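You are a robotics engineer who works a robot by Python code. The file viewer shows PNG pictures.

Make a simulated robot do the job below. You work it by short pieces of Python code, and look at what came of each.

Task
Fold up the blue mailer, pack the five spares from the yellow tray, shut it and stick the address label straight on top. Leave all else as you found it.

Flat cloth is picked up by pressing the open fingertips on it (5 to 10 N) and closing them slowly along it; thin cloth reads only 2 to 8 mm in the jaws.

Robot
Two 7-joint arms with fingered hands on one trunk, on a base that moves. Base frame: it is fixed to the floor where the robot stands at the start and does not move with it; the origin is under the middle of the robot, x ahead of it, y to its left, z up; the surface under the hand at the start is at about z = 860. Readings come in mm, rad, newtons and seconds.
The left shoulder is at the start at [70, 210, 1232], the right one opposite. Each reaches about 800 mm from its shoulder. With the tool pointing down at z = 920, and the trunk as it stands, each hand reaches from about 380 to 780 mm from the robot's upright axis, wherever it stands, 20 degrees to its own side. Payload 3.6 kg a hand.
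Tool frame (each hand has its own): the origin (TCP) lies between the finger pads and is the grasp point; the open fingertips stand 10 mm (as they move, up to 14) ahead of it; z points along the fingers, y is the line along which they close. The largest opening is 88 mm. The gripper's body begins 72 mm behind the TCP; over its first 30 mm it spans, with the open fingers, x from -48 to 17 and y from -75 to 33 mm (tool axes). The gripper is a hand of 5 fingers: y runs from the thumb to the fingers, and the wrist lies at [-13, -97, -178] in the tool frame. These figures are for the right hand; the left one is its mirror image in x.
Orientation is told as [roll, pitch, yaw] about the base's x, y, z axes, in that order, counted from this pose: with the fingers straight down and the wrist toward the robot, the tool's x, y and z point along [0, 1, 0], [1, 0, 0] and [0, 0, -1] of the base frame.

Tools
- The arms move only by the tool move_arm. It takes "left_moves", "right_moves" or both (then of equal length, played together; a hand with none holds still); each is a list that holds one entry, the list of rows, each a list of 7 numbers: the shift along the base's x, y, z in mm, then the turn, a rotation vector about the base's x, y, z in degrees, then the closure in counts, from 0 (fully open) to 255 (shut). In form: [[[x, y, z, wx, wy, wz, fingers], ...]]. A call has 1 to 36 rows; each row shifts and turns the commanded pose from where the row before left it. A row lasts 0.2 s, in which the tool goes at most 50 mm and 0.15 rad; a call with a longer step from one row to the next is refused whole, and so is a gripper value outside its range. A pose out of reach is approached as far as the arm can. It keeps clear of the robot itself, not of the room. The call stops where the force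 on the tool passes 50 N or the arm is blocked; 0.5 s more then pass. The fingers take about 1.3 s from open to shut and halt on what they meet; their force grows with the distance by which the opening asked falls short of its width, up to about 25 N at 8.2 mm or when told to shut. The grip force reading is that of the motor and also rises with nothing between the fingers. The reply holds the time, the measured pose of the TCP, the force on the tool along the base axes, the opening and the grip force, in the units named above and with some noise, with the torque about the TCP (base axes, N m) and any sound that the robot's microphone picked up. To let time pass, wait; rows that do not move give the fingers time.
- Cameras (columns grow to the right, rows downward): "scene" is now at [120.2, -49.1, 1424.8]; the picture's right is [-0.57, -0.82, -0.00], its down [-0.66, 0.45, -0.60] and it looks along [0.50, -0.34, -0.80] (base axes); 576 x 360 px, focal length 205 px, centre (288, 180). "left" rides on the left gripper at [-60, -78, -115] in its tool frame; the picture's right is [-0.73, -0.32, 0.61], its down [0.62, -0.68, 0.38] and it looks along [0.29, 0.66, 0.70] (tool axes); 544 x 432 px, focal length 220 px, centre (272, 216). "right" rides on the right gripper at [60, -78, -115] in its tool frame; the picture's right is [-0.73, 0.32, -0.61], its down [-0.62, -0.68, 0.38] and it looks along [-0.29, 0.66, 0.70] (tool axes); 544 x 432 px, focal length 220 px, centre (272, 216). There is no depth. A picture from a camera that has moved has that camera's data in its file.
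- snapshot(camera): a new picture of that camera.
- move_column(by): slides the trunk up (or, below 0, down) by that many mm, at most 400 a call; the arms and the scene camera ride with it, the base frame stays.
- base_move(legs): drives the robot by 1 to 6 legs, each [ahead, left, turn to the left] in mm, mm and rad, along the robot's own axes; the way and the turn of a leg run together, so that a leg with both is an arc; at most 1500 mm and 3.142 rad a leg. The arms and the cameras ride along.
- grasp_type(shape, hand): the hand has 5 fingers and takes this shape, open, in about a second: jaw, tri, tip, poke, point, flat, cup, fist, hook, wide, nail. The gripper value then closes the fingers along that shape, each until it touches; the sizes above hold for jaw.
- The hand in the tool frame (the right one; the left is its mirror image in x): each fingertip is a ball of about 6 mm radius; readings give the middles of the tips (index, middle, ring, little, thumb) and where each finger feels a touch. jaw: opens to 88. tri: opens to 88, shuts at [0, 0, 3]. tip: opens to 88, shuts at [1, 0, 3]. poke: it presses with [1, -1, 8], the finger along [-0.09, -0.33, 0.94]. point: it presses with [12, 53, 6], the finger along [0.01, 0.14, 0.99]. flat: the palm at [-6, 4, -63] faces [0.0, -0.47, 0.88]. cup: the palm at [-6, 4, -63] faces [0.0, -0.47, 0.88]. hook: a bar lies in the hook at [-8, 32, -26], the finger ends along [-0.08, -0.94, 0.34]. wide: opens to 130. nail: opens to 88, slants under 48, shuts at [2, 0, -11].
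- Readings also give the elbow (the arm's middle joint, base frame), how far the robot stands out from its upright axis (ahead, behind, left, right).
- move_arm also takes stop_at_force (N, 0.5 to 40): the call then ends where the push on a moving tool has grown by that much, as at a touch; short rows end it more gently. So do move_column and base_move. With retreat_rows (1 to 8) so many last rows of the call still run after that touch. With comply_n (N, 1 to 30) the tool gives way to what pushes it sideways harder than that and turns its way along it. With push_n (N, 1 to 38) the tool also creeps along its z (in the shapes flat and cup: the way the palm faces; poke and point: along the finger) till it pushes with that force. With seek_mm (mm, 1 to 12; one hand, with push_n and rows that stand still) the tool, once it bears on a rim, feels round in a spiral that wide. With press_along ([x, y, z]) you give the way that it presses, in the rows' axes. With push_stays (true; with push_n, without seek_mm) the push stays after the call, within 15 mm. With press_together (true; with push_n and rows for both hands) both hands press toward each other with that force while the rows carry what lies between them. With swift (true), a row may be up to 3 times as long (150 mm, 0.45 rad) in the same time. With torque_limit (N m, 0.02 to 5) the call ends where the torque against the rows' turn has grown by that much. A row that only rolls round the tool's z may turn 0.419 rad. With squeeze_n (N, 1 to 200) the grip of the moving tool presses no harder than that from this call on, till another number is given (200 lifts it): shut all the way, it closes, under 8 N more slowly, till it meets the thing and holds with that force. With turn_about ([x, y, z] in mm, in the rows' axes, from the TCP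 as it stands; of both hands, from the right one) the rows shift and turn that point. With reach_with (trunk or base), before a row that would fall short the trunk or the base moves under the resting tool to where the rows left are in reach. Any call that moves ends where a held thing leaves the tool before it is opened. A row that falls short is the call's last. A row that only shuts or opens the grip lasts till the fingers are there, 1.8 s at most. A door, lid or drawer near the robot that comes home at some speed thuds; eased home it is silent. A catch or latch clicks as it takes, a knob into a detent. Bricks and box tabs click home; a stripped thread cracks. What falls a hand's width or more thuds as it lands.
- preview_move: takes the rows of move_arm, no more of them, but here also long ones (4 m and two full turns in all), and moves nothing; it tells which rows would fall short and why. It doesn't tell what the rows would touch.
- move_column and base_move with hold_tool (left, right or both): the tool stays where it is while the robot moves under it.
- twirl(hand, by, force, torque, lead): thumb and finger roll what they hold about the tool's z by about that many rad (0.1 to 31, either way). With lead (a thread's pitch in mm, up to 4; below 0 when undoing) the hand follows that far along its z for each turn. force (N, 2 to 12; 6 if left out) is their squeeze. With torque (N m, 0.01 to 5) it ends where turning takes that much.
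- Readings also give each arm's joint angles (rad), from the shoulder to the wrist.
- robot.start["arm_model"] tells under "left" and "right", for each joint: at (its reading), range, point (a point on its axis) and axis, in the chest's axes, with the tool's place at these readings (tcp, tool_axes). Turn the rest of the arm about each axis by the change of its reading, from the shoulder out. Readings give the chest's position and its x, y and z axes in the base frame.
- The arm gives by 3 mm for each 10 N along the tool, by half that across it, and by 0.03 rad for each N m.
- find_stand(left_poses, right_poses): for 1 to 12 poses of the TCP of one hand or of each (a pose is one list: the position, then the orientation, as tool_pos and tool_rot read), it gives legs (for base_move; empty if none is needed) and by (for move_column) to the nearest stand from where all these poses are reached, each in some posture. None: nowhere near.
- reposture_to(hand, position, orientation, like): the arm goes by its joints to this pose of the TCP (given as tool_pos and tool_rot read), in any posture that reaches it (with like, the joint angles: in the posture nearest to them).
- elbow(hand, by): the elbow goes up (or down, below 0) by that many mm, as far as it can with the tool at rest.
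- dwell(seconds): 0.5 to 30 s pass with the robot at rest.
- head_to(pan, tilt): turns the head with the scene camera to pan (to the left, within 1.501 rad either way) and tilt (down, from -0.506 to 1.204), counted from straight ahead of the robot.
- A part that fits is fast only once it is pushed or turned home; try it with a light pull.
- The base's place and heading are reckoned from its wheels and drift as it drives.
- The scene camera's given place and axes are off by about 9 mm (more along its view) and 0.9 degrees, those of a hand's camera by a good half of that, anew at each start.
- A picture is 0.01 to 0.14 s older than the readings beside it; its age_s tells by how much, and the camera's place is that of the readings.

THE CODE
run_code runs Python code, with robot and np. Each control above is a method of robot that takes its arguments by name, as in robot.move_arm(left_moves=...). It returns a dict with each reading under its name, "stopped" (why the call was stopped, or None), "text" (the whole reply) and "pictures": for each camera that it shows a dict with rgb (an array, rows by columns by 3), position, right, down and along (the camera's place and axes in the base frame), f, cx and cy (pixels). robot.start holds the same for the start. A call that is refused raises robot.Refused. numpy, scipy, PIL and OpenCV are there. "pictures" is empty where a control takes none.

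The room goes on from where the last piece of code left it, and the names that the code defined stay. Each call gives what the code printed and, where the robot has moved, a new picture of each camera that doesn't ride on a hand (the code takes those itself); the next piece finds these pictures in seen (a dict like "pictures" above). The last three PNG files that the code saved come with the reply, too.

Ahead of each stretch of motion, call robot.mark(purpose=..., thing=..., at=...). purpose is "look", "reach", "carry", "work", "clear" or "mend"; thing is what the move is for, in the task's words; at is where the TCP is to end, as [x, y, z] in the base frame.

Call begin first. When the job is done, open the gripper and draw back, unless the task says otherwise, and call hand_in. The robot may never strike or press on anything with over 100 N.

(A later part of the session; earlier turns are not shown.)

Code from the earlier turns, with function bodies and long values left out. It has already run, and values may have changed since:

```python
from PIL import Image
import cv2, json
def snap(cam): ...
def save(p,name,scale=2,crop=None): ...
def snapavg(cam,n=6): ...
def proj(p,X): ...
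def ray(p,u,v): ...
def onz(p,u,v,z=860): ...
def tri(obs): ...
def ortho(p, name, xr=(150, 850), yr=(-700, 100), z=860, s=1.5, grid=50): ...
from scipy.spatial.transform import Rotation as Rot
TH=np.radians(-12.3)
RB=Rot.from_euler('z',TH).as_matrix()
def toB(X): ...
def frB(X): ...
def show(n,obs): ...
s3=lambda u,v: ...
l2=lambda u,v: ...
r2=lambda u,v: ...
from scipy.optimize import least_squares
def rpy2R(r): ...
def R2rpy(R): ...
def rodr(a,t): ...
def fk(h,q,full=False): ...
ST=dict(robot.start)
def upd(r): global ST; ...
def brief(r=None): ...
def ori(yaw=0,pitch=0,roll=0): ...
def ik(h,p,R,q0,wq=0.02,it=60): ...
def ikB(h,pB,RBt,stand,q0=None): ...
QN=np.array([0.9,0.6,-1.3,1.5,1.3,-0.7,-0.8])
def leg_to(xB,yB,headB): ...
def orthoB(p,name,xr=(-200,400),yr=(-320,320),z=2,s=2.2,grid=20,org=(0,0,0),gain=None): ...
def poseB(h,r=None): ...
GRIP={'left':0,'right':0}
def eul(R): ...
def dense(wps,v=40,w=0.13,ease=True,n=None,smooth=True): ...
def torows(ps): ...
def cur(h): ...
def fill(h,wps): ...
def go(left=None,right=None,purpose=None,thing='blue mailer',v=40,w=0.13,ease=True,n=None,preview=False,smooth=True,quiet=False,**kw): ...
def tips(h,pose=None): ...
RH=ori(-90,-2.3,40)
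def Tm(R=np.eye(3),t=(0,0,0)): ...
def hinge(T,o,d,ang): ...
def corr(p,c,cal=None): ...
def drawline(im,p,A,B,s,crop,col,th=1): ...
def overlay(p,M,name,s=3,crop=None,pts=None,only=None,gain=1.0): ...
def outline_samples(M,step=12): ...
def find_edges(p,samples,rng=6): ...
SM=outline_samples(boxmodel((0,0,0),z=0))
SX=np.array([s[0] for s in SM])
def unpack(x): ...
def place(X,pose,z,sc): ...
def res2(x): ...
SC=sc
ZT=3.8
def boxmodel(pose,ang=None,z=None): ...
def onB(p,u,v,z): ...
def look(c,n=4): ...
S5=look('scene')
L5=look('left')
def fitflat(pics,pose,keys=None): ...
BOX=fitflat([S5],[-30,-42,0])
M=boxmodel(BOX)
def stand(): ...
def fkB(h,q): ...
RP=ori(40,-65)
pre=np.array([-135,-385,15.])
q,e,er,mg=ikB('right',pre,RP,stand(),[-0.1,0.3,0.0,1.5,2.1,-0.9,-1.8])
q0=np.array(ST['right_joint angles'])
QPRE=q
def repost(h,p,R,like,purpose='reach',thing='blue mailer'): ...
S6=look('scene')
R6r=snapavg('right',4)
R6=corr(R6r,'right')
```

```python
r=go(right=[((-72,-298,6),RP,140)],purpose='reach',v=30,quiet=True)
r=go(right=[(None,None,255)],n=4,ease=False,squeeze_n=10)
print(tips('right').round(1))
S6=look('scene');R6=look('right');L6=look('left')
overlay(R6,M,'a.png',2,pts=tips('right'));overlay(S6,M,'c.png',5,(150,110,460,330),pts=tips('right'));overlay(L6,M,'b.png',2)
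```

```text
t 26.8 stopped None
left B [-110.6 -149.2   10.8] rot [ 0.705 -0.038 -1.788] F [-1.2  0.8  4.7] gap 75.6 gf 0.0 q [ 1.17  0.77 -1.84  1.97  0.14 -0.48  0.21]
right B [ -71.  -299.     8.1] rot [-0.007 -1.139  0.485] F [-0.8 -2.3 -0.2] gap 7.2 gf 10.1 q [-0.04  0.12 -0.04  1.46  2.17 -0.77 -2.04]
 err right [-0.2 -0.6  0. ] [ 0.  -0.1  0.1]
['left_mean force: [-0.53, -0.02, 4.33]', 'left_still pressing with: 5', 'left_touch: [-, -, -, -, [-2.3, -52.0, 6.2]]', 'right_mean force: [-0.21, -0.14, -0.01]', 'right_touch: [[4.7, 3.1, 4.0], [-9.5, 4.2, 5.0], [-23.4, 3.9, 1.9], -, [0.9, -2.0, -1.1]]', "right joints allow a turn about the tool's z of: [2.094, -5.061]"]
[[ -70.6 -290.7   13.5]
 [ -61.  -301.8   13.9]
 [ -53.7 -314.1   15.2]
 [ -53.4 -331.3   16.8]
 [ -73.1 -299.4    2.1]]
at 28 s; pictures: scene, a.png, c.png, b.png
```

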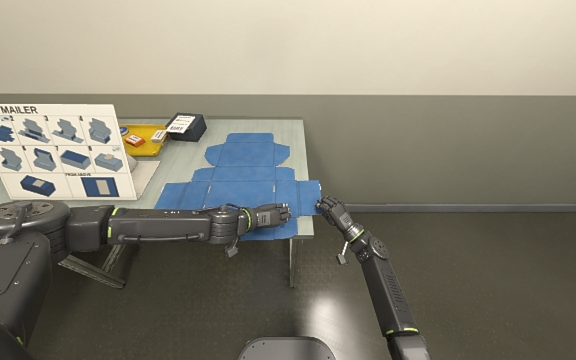

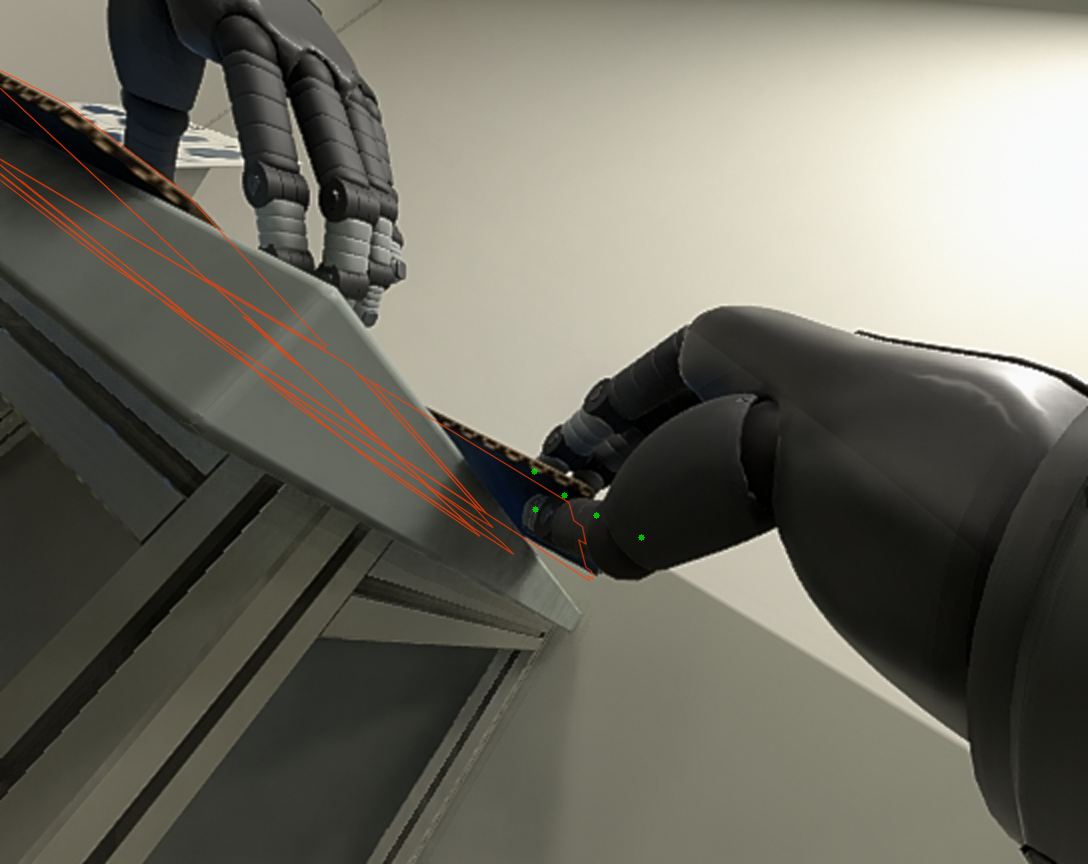

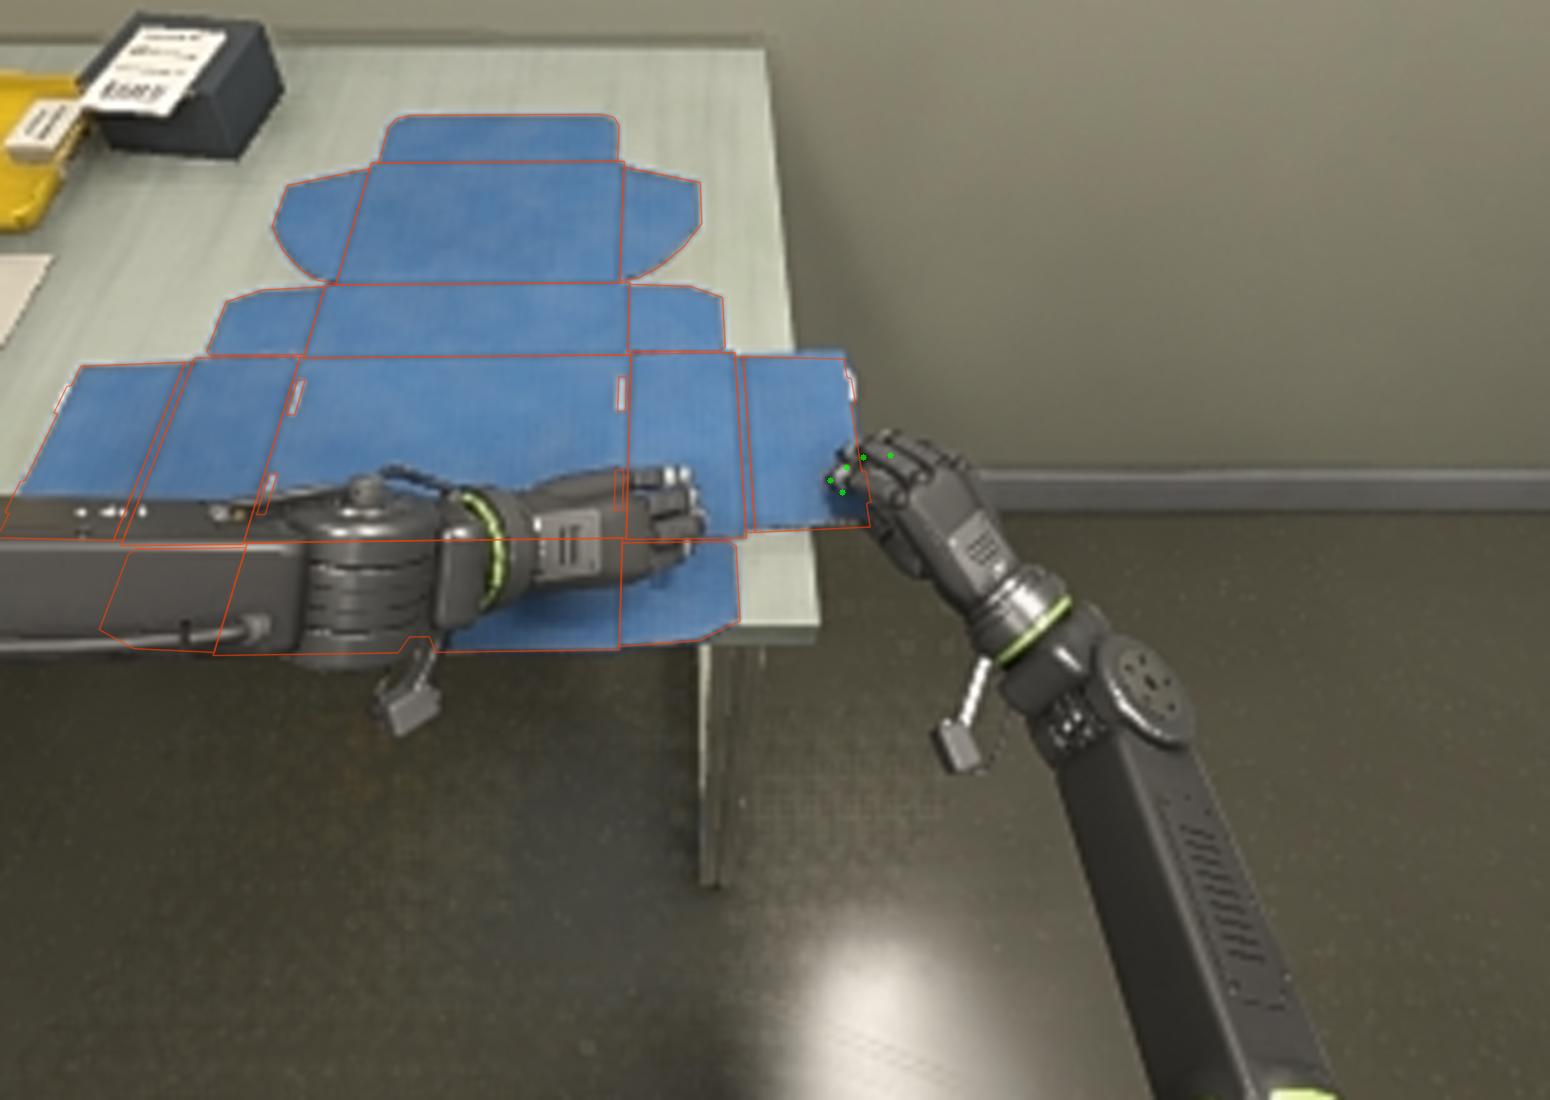

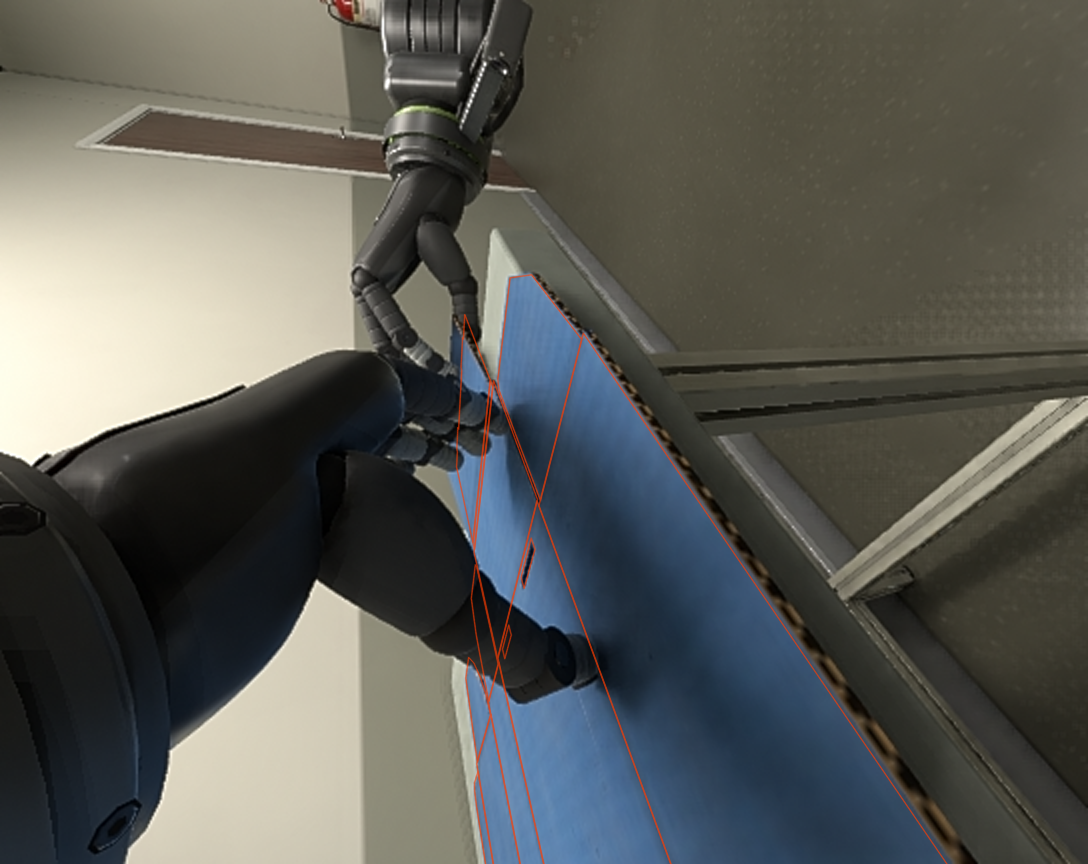

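```python
r=go(left=[((-110,-142,28),RH)],purpose='clear',v=10,quiet=True)
p,R=poseB('right')
r=go(right=[(p+[-78,-147,0],R)],purpose='carry',v=20)
S7=look('scene');L7=look('left')
BOX=fitflat([S7],[-112,-184,1]);M=boxmodel(BOX)
overlay(L7,M,'a.png',2);overlay(S7,M,'c.png',6,(170,120,440,300));
```

```text
t 31.8 stopped None
left B [-109.7 -139.9   27.4] rot [ 0.693 -0.046 -1.778] F [-0.5 -0.5  0.1] gap 85.5 gf 0.1 q [ 1.21  0.8  -1.86  2.01  0.2  -0.48  0.2 ]
right B [-147.8 -445.9    7.3] rot [-0.005 -1.139  0.485] F [-0.6 -0.5 -0.2] gap 6.0 gf 10.2 q [-0.25  0.34  0.2   1.51  2.38 -1.01 -2.  ]
 err right [ 2.6 -2.4 -0.7] [0.  0.  0.1]
['right_touch: [[3.6, 3.0, 3.5], [-9.7, 4.4, 5.8], [-21.6, 4.4, 2.1], -, [1.7, -1.9, -0.1]]', "right joints allow a turn about the tool's z of: [1.92, -1.92]"]
fit [-109.  -183.6    1.4] 37 0.2
at 32 s; pictures: scene, a.png, c.png
```

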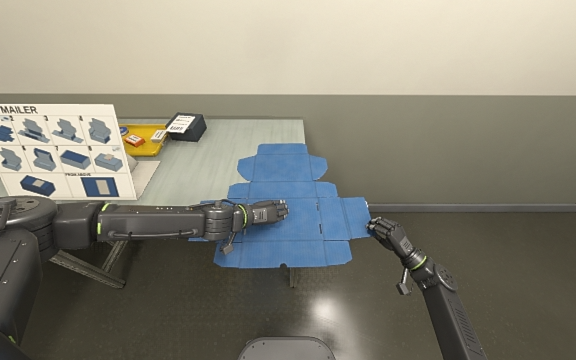

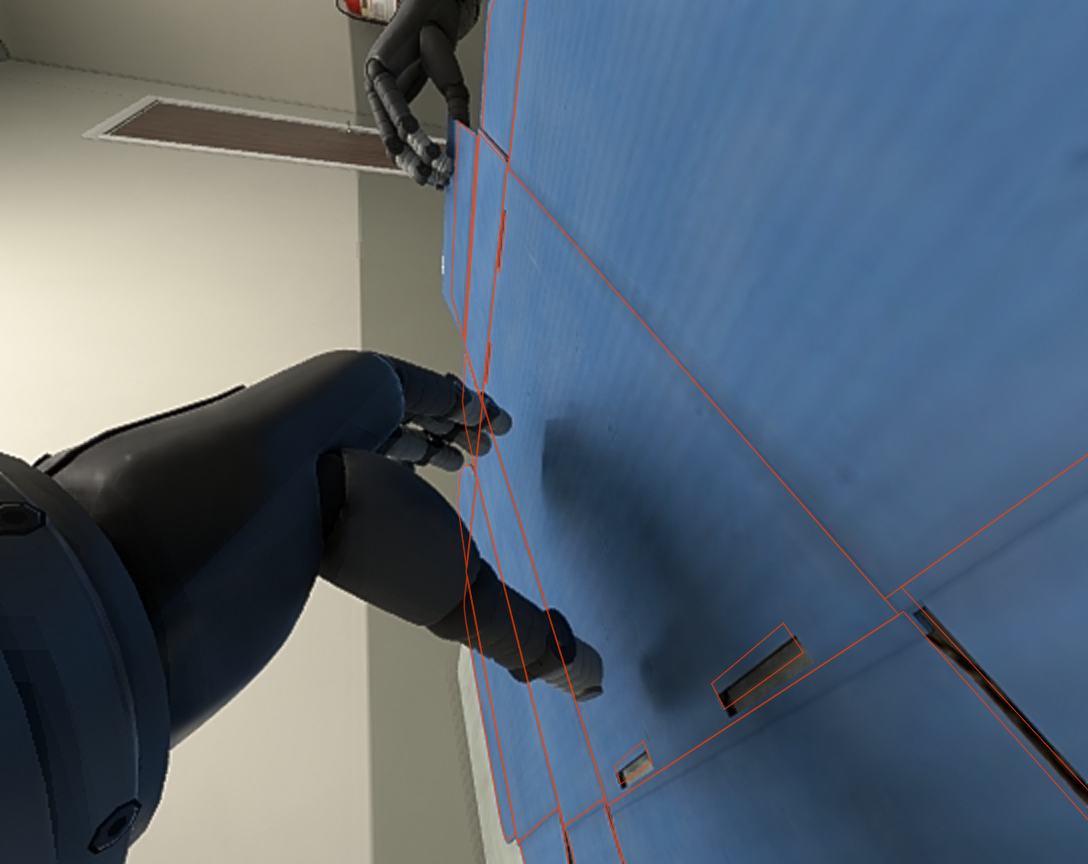

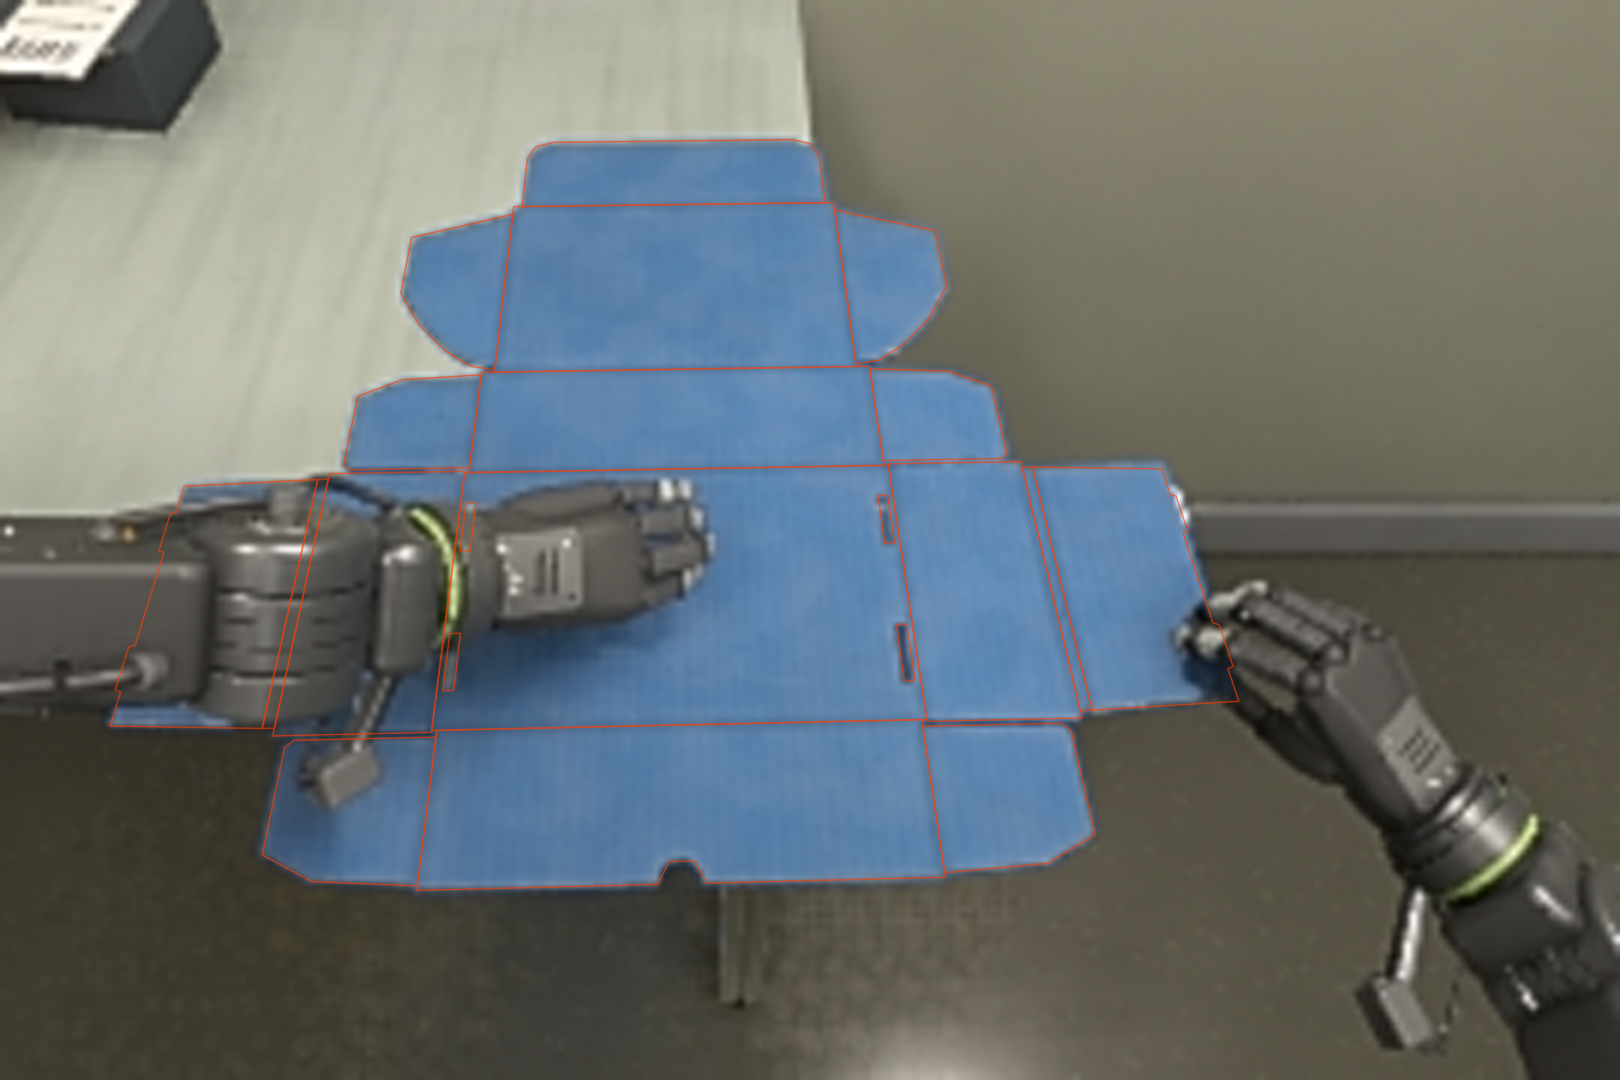

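```python
RH=ori(-90,-1.0,40)
r=go(left=[((-108,-143,15),RH)],purpose='reach',v=8,quiet=True)
r=go(left=[(None,None)],n=6,ease=False,push_n=6,press_along=[0,0,-1],push_stays=True)
p,R=poseB('right')
r=go(right=[(p,R,150),(p+[-12,-45,0],R,60),((-95,-530,-5),ori(52,-50),0)],purpose='clear',v=35)
r=upd(robot.grasp_type(shape='flat',hand='right'));GRIP['right']=0
print(r['right_fingertips'],r['right_finger_gap'])
S7=look('scene');L7=look('left');R7=look('right')
overlay(L7,M,'a.png',2,pts=tips('right'));overlay(S7,M,'c.png',5,(170,120,520,340),pts=tips('right'));overlay(R7,M,'b.png',2,pts=tips('right'))
```

```text
t 34.4 stopped None
left B [-109.7 -144.1   10.1] rot [ 0.702 -0.026 -1.789] F [-0.6  0.5  6.1] gap 79.9 gf 0.0 q [ 1.18  0.77 -1.86  1.96  0.17 -0.47  0.2 ]
right B [-148.  -445.8    7.5] rot [-0.009 -1.139  0.484] F [ 0.9 -0.6 -0.4] gap 6.3 gf 10.7 q [-0.25  0.34  0.2   1.51  2.37 -1.01 -2.  ]
 err left [-0.3  0.5 -4. ] [-0.3 -0.2  0. ]
['left_mean force: [-0.62, 0.68, 4.04]', 'left_still pressing with: 6', 'left_touch: [[-6.6, 55.1, 6.2], -, -, -, [-2.9, -51.1, 5.4]]', 'right_mean force: [0.35, 0.02, 0.22]', 'right_touch: [[3.9, 3.3, 4.3], [-9.7, 4.2, 4.8], [-22.9, 3.5, 1.9], -, [0.7, -1.8, 0.3]]', "left joints allow a turn about the tool's z of: [0.698, -2.618]"]
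t 37.9 stopped None
left B [-109.7 -146.3   11.3] rot [ 0.698 -0.026 -1.79 ] F [-1.  -0.5  5. ] gap 85.7 gf 0.1 q [ 1.18  0.77 -1.86  1.97  0.18 -0.48  0.19]
right B [ -96.1 -527.6   -5.4] rot [ 0.005 -0.875  0.692] F [-0.2  0.1  0.3] gap 82.7 gf 0.1 q [ 0.12  0.64  0.03  1.08  2.26 -1.23 -1.82]
 err right [-1.1  2.4 -0.4] [0.2 0.1 0.2]
['left_still pressing with: 6', 'left_touch: [[-7.9, 52.8, 5.5], -, -, -, -]', "right joints allow a turn about the tool's z of: [1.571, -0.349]"]
[[8.3, 76.7, -16.3], [-8.8, 85.3, -12.1], [-26.6, 77.2, -15.6], [-45.0, 59.5, -25.8], [40.1, 44.6, -38.3]] 0.2
at 40 s; pictures: scene, a.png, c.png, b.png
```

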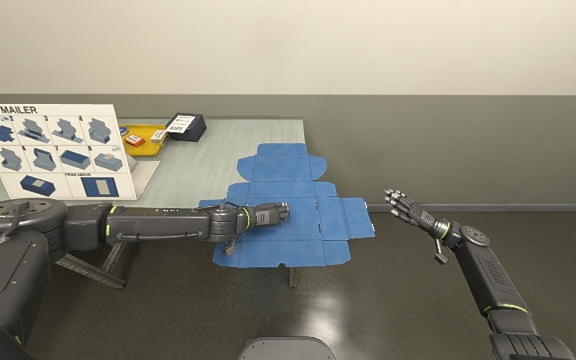

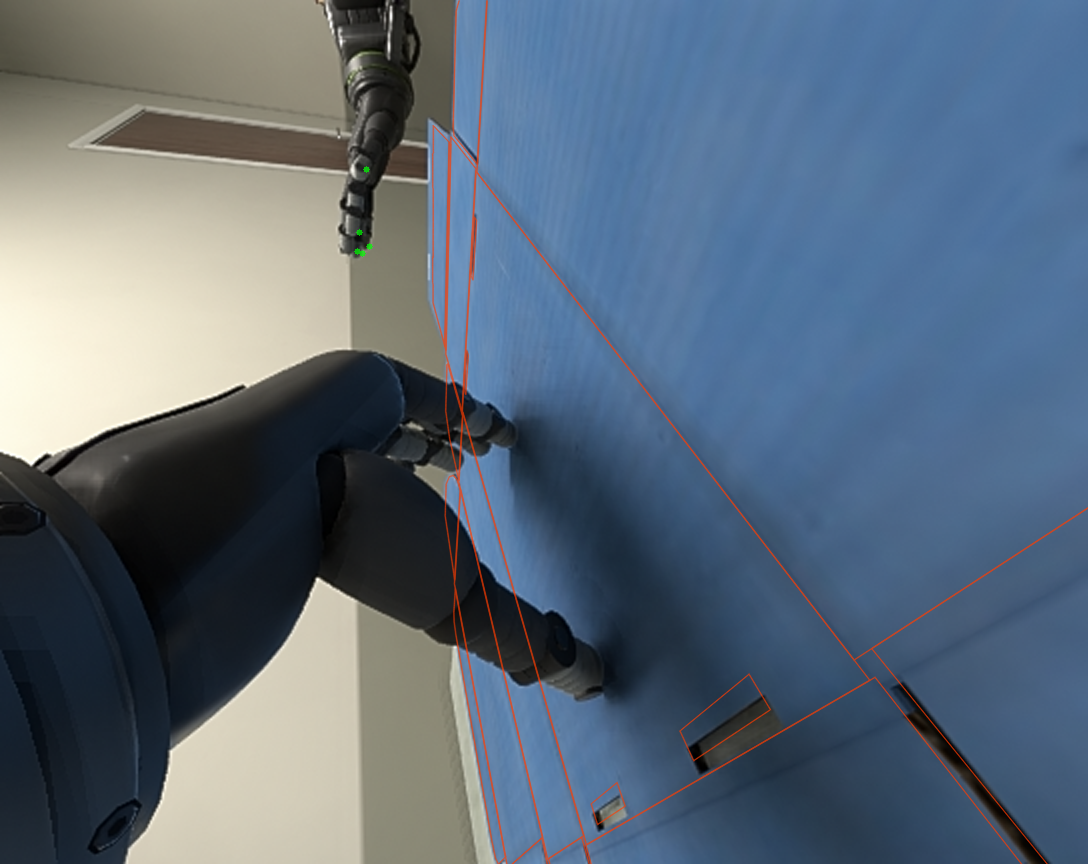

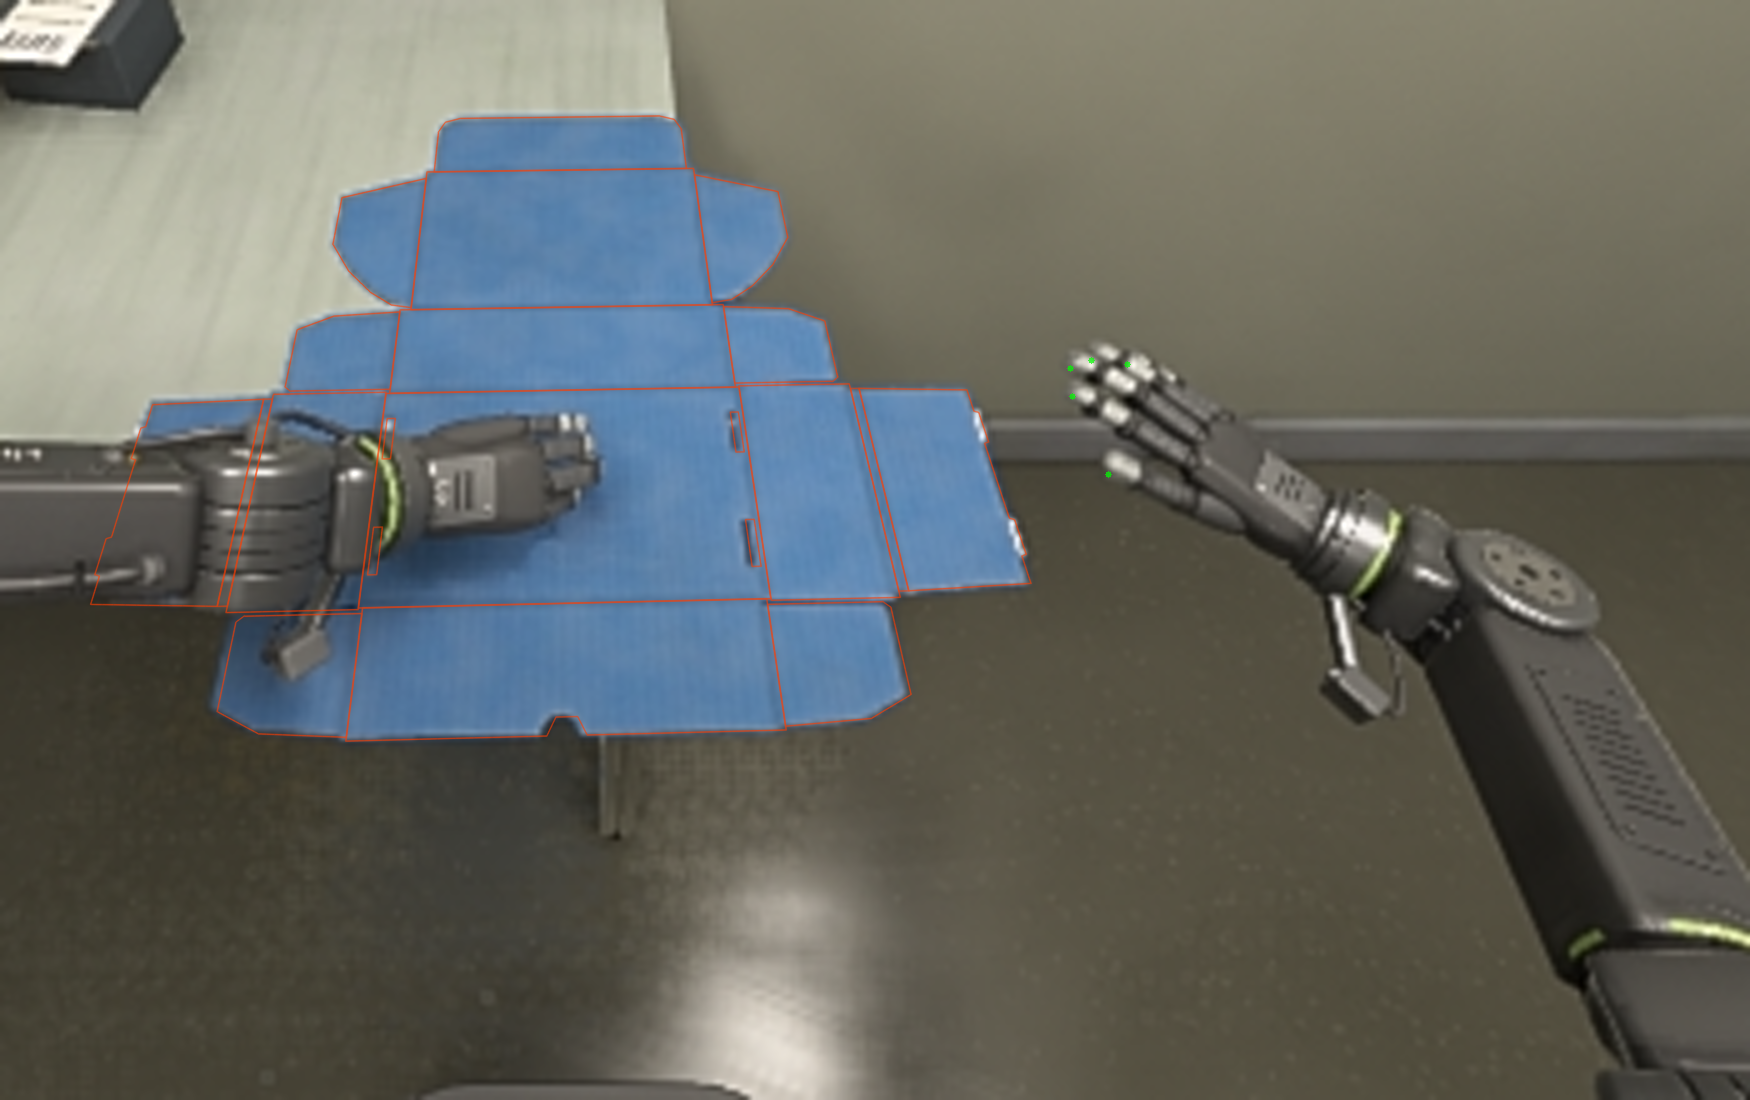

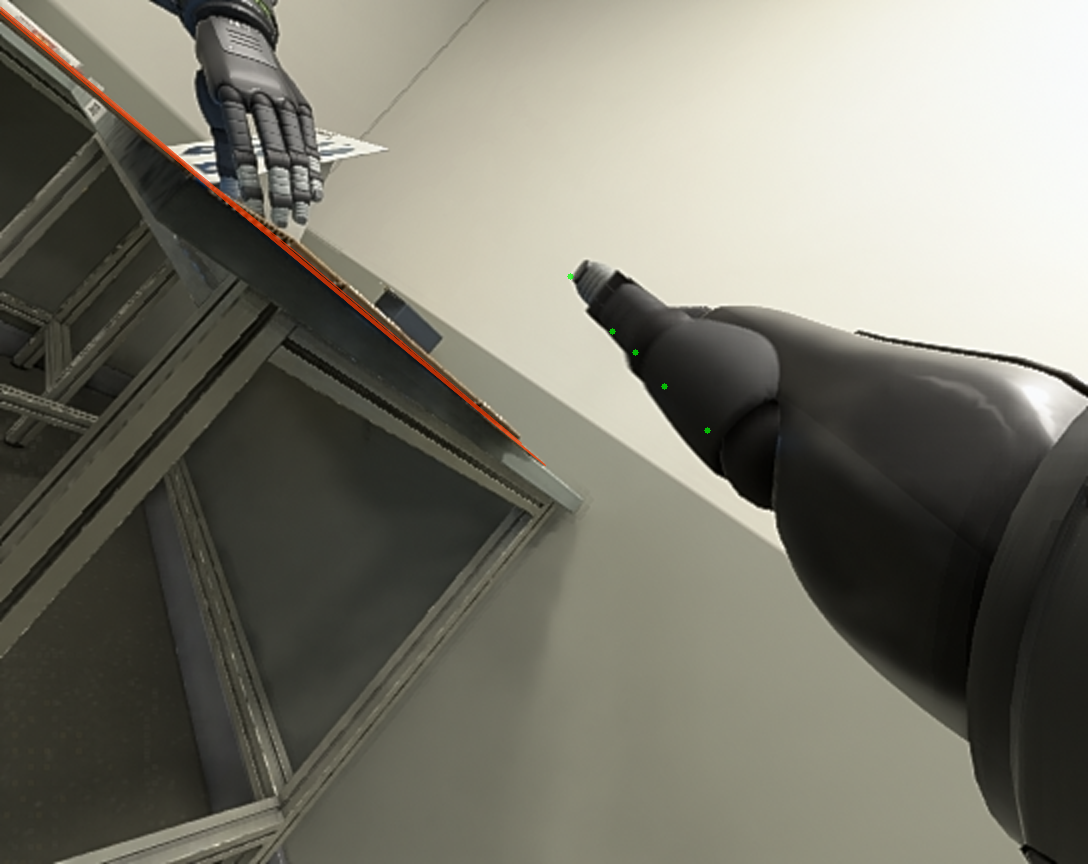

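```python
AXT=np.array([0,0.604,0.797]);WR=np.array([-13,-97,-178.])
JO=np.array([[5,49,2],[-9,50,3],[-23,50,0],[-36,48,-16],[0,-50,1.]]);JS=np.array([[5,6,3],[-9,6,3],[-23,6,0],[-36,8,-10],[0,-7,3.]])
FLAT=np.array([[8.3,76.7,-16.3],[-8.8,85.3,-12.1],[-26.6,77.2,-15.6],[-45,59.5,-25.8],[40.1,44.6,-38.3]])
def jawtips(g): return JO+(JS-JO)*g/255
def handpts(h,tp):
    "spheres (tool frame, tips given for a right hand): centres, radii, names"
    C=[];Rr=[];N=[]
    def cap(a,b,r0,r1,n):
        a=np.array(a,float);b=np.array(b,float);m=max(2,int(np.linalg.norm(b-a)/5)+1)
        for t in np.linspace(0,1,m):C.append(a+(b-a)*t);Rr.append(r0+(r1-r0)*t);N.append(n)
    mcp=np.array([[6,9,-60],[-9,12,-58],[-23,8,-60],[-36,0,-65.]]);ln=[82,87,82,72]
    for i,n in enumerate(['index','middle','ring','little']):
        a,b=mcp[i],np.array(tp[i],float);d=np.linalg.norm(b-a);u=(b-a)/d;o=np.array([0,u[2],-u[1]]);hh=0.8*np.sqrt(max(0,(ln[i]/2)**2-(d/2)**2))
        k1=a+u*d*0.42+o*hh;k2=a+u*d*0.76+o*hh*0.7
        cap(a,k1,8.5,7.5,n);cap(k1,k2,7.5,7,n);cap(k2,b,7,5.5,n)
        cap(a,WR+AXT*120+[(a[0]+13)*0.6,0,0],10,16,'palm')
    tb=np.array([6,-32,-80.]) if tp[4][0]<25 else np.array([14,-26,-86.]);t=np.array(tp[4],float);k=tb+(t-tb)*0.45
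    if tp[4][0]<25:k=k+[0,-5,0]
    cap(tb,k,15,11,'thumb');cap(k,t,9,6.5,'thumb')
    cap(WR+AXT*105,WR+AXT*50,26,34,'collar');cap(WR+AXT*10,WR,46,46,'wrist')
    cam=np.array([64,-86,-123.]);cap(cam,cam+[1,0,0],20,20,'cam');cap(cam,WR+AXT*62+[30,0,0],6,6,'bracket')
    C=np.array(C)
    if h=='left':C[:,0]*=-1
    return C,np.array(Rr),np.array(N)
def curtips(h):
    t=np.array(ST[h+'_fingertips'],float)
    if h=='left':t[:,0]*=-1
    return t
def hand(h,pose=None,tp=None):
    p,R=(pose or poseB(h))[:2];C,r,N=handpts(h,curtips(h) if tp is None else tp);return C@R.T+p,r,N
def drawhand(im,p,H,s,crop):
    ov=im.copy()
    for X,r in zip(H[0],H[1]):
        d=(frB(X)-p['position'])@p['along']
        if d>25:
            uv=(proj(p,frB(X))-crop[:2])*s;cv2.circle(ov,(int(uv[0]),int(uv[1])),int(r*p['f']/d*s),(0,255,0),-1)
    return cv2.addWeighted(ov,0.25,im,0.75,0)
def polydist(T,P,X):
    "distance of points X to a flat panel, and signed height over its inner face"
    Q=(X-T[:3,3])@T[:3,:3];V=((P-T[:3,3])@T[:3,:3])[:,:2];A=V;B=np.roll(V,-1,0);q=Q[:,None,:2]
    t=np.clip(((q-A)*(B-A)).sum(-1)/((B-A)**2).sum(-1),0,1);d=np.linalg.norm(q-(A+t[...,None]*(B-A)),axis=-1).min(1)
    ins=(((A[:,1]>q[...,1])!=(B[:,1]>q[...,1]))&(q[...,0]<(B[:,0]-A[:,0])*(q[...,1]-A[:,1])/(B[:,1]-A[:,1]+1e-9)+A[:,0])).sum(1)%2==1
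    d[ins]=0;return np.hypot(d,Q[:,2]+1)-1,Q[:,2]
def tabledist(X):
    d=np.c_[np.maximum(-166-X[:,0],0),np.maximum(-275.5-X[:,1],0),np.maximum(np.maximum(X[:,2]-2,-22-X[:,2]),0)];return np.linalg.norm(d,axis=1)
def clear(H,M,thr=8,table=True):
    out={}
    for k,(T,P) in M.items():
        if k.startswith('slot'):continue
        d=polydist(T,P,H[0])[0]-H[1];i=d.argmin()
        if d[i]<thr:out[k]=(str(H[2][i]),round(float(d[i])))
    if table:
        d=tabledist(H[0])-H[1];i=d.argmin()
        if d[i]<thr:out['table']=(str(H[2][i]),round(float(d[i])))
    return out
def hh(H1,H2):
    d=np.linalg.norm(H1[0][:,None]-H2[0][None],axis=-1)-H1[1][:,None]-H2[1][None];i,j=np.unravel_index(d.argmin(),d.shape);return round(float(d[i,j])),str(H1[2][i]),str(H2[2][j])
cr=np.array((170,120,520,340));im=overlay(S7,None,None,5,cr);im=drawhand(drawhand(im,S7,hand('right'),5,cr),S7,hand('left'),5,cr);Image.fromarray(im).save('a.png')
cr=np.array((100,0,320,220));im=overlay(L7,None,None,5,cr);Image.fromarray(drawhand(im,L7,hand('right'),5,cr)).save('b.png')
im=overlay(L6,None,None,5,cr);Image.fromarray(drawhand(im,L6,hand('right',(np.array([-71,-299,8.1]),RP),JS),5,cr)).save('c.png')
```

```text
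Traceback (most recent call last):
  File "code24", line 59, in <module>
    cr=np.array((170,120,520,340));im=overlay(S7,None,None,5,cr);im=drawhand(drawhand(im,S7,hand('right'),5,cr),S7,hand('left'),5,cr);Image.fromarray(im).save('a.png')
                                      ~~~~~~~^^^^^^^^^^^^^^^^^^^
  File "code14", line 42, in overlay
    h,w=p['rgb'].shape[:2];crop=np.array(crop or(0,0,w,h))
                                         ^^^^^^^^^^^^^^^^
ValueError: The truth value of an array with more than one element is ambiguous. Use a.any() or a.all()
at 40 s; pictures: none, as the robot has not moved
```

```python
cr=(170,120,520,340);im=overlay(S7,None,None,5,cr);im=drawhand(drawhand(im,S7,hand('right'),5,cr),S7,hand('left'),5,cr);Image.fromarray(im).save('a.png')
cr=(100,0,320,220);im=overlay(L7,None,None,5,cr);Image.fromarray(drawhand(im,L7,hand('right'),5,cr)).save('b.png')
im=overlay(L6,None,None,5,cr);Image.fromarray(drawhand(im,L6,hand('right',(np.array([-71,-299,8.1]),RP),JS),5,cr)).save('c.png')
```

```text
at 40 s; pictures: a.png, b.png, c.png
```

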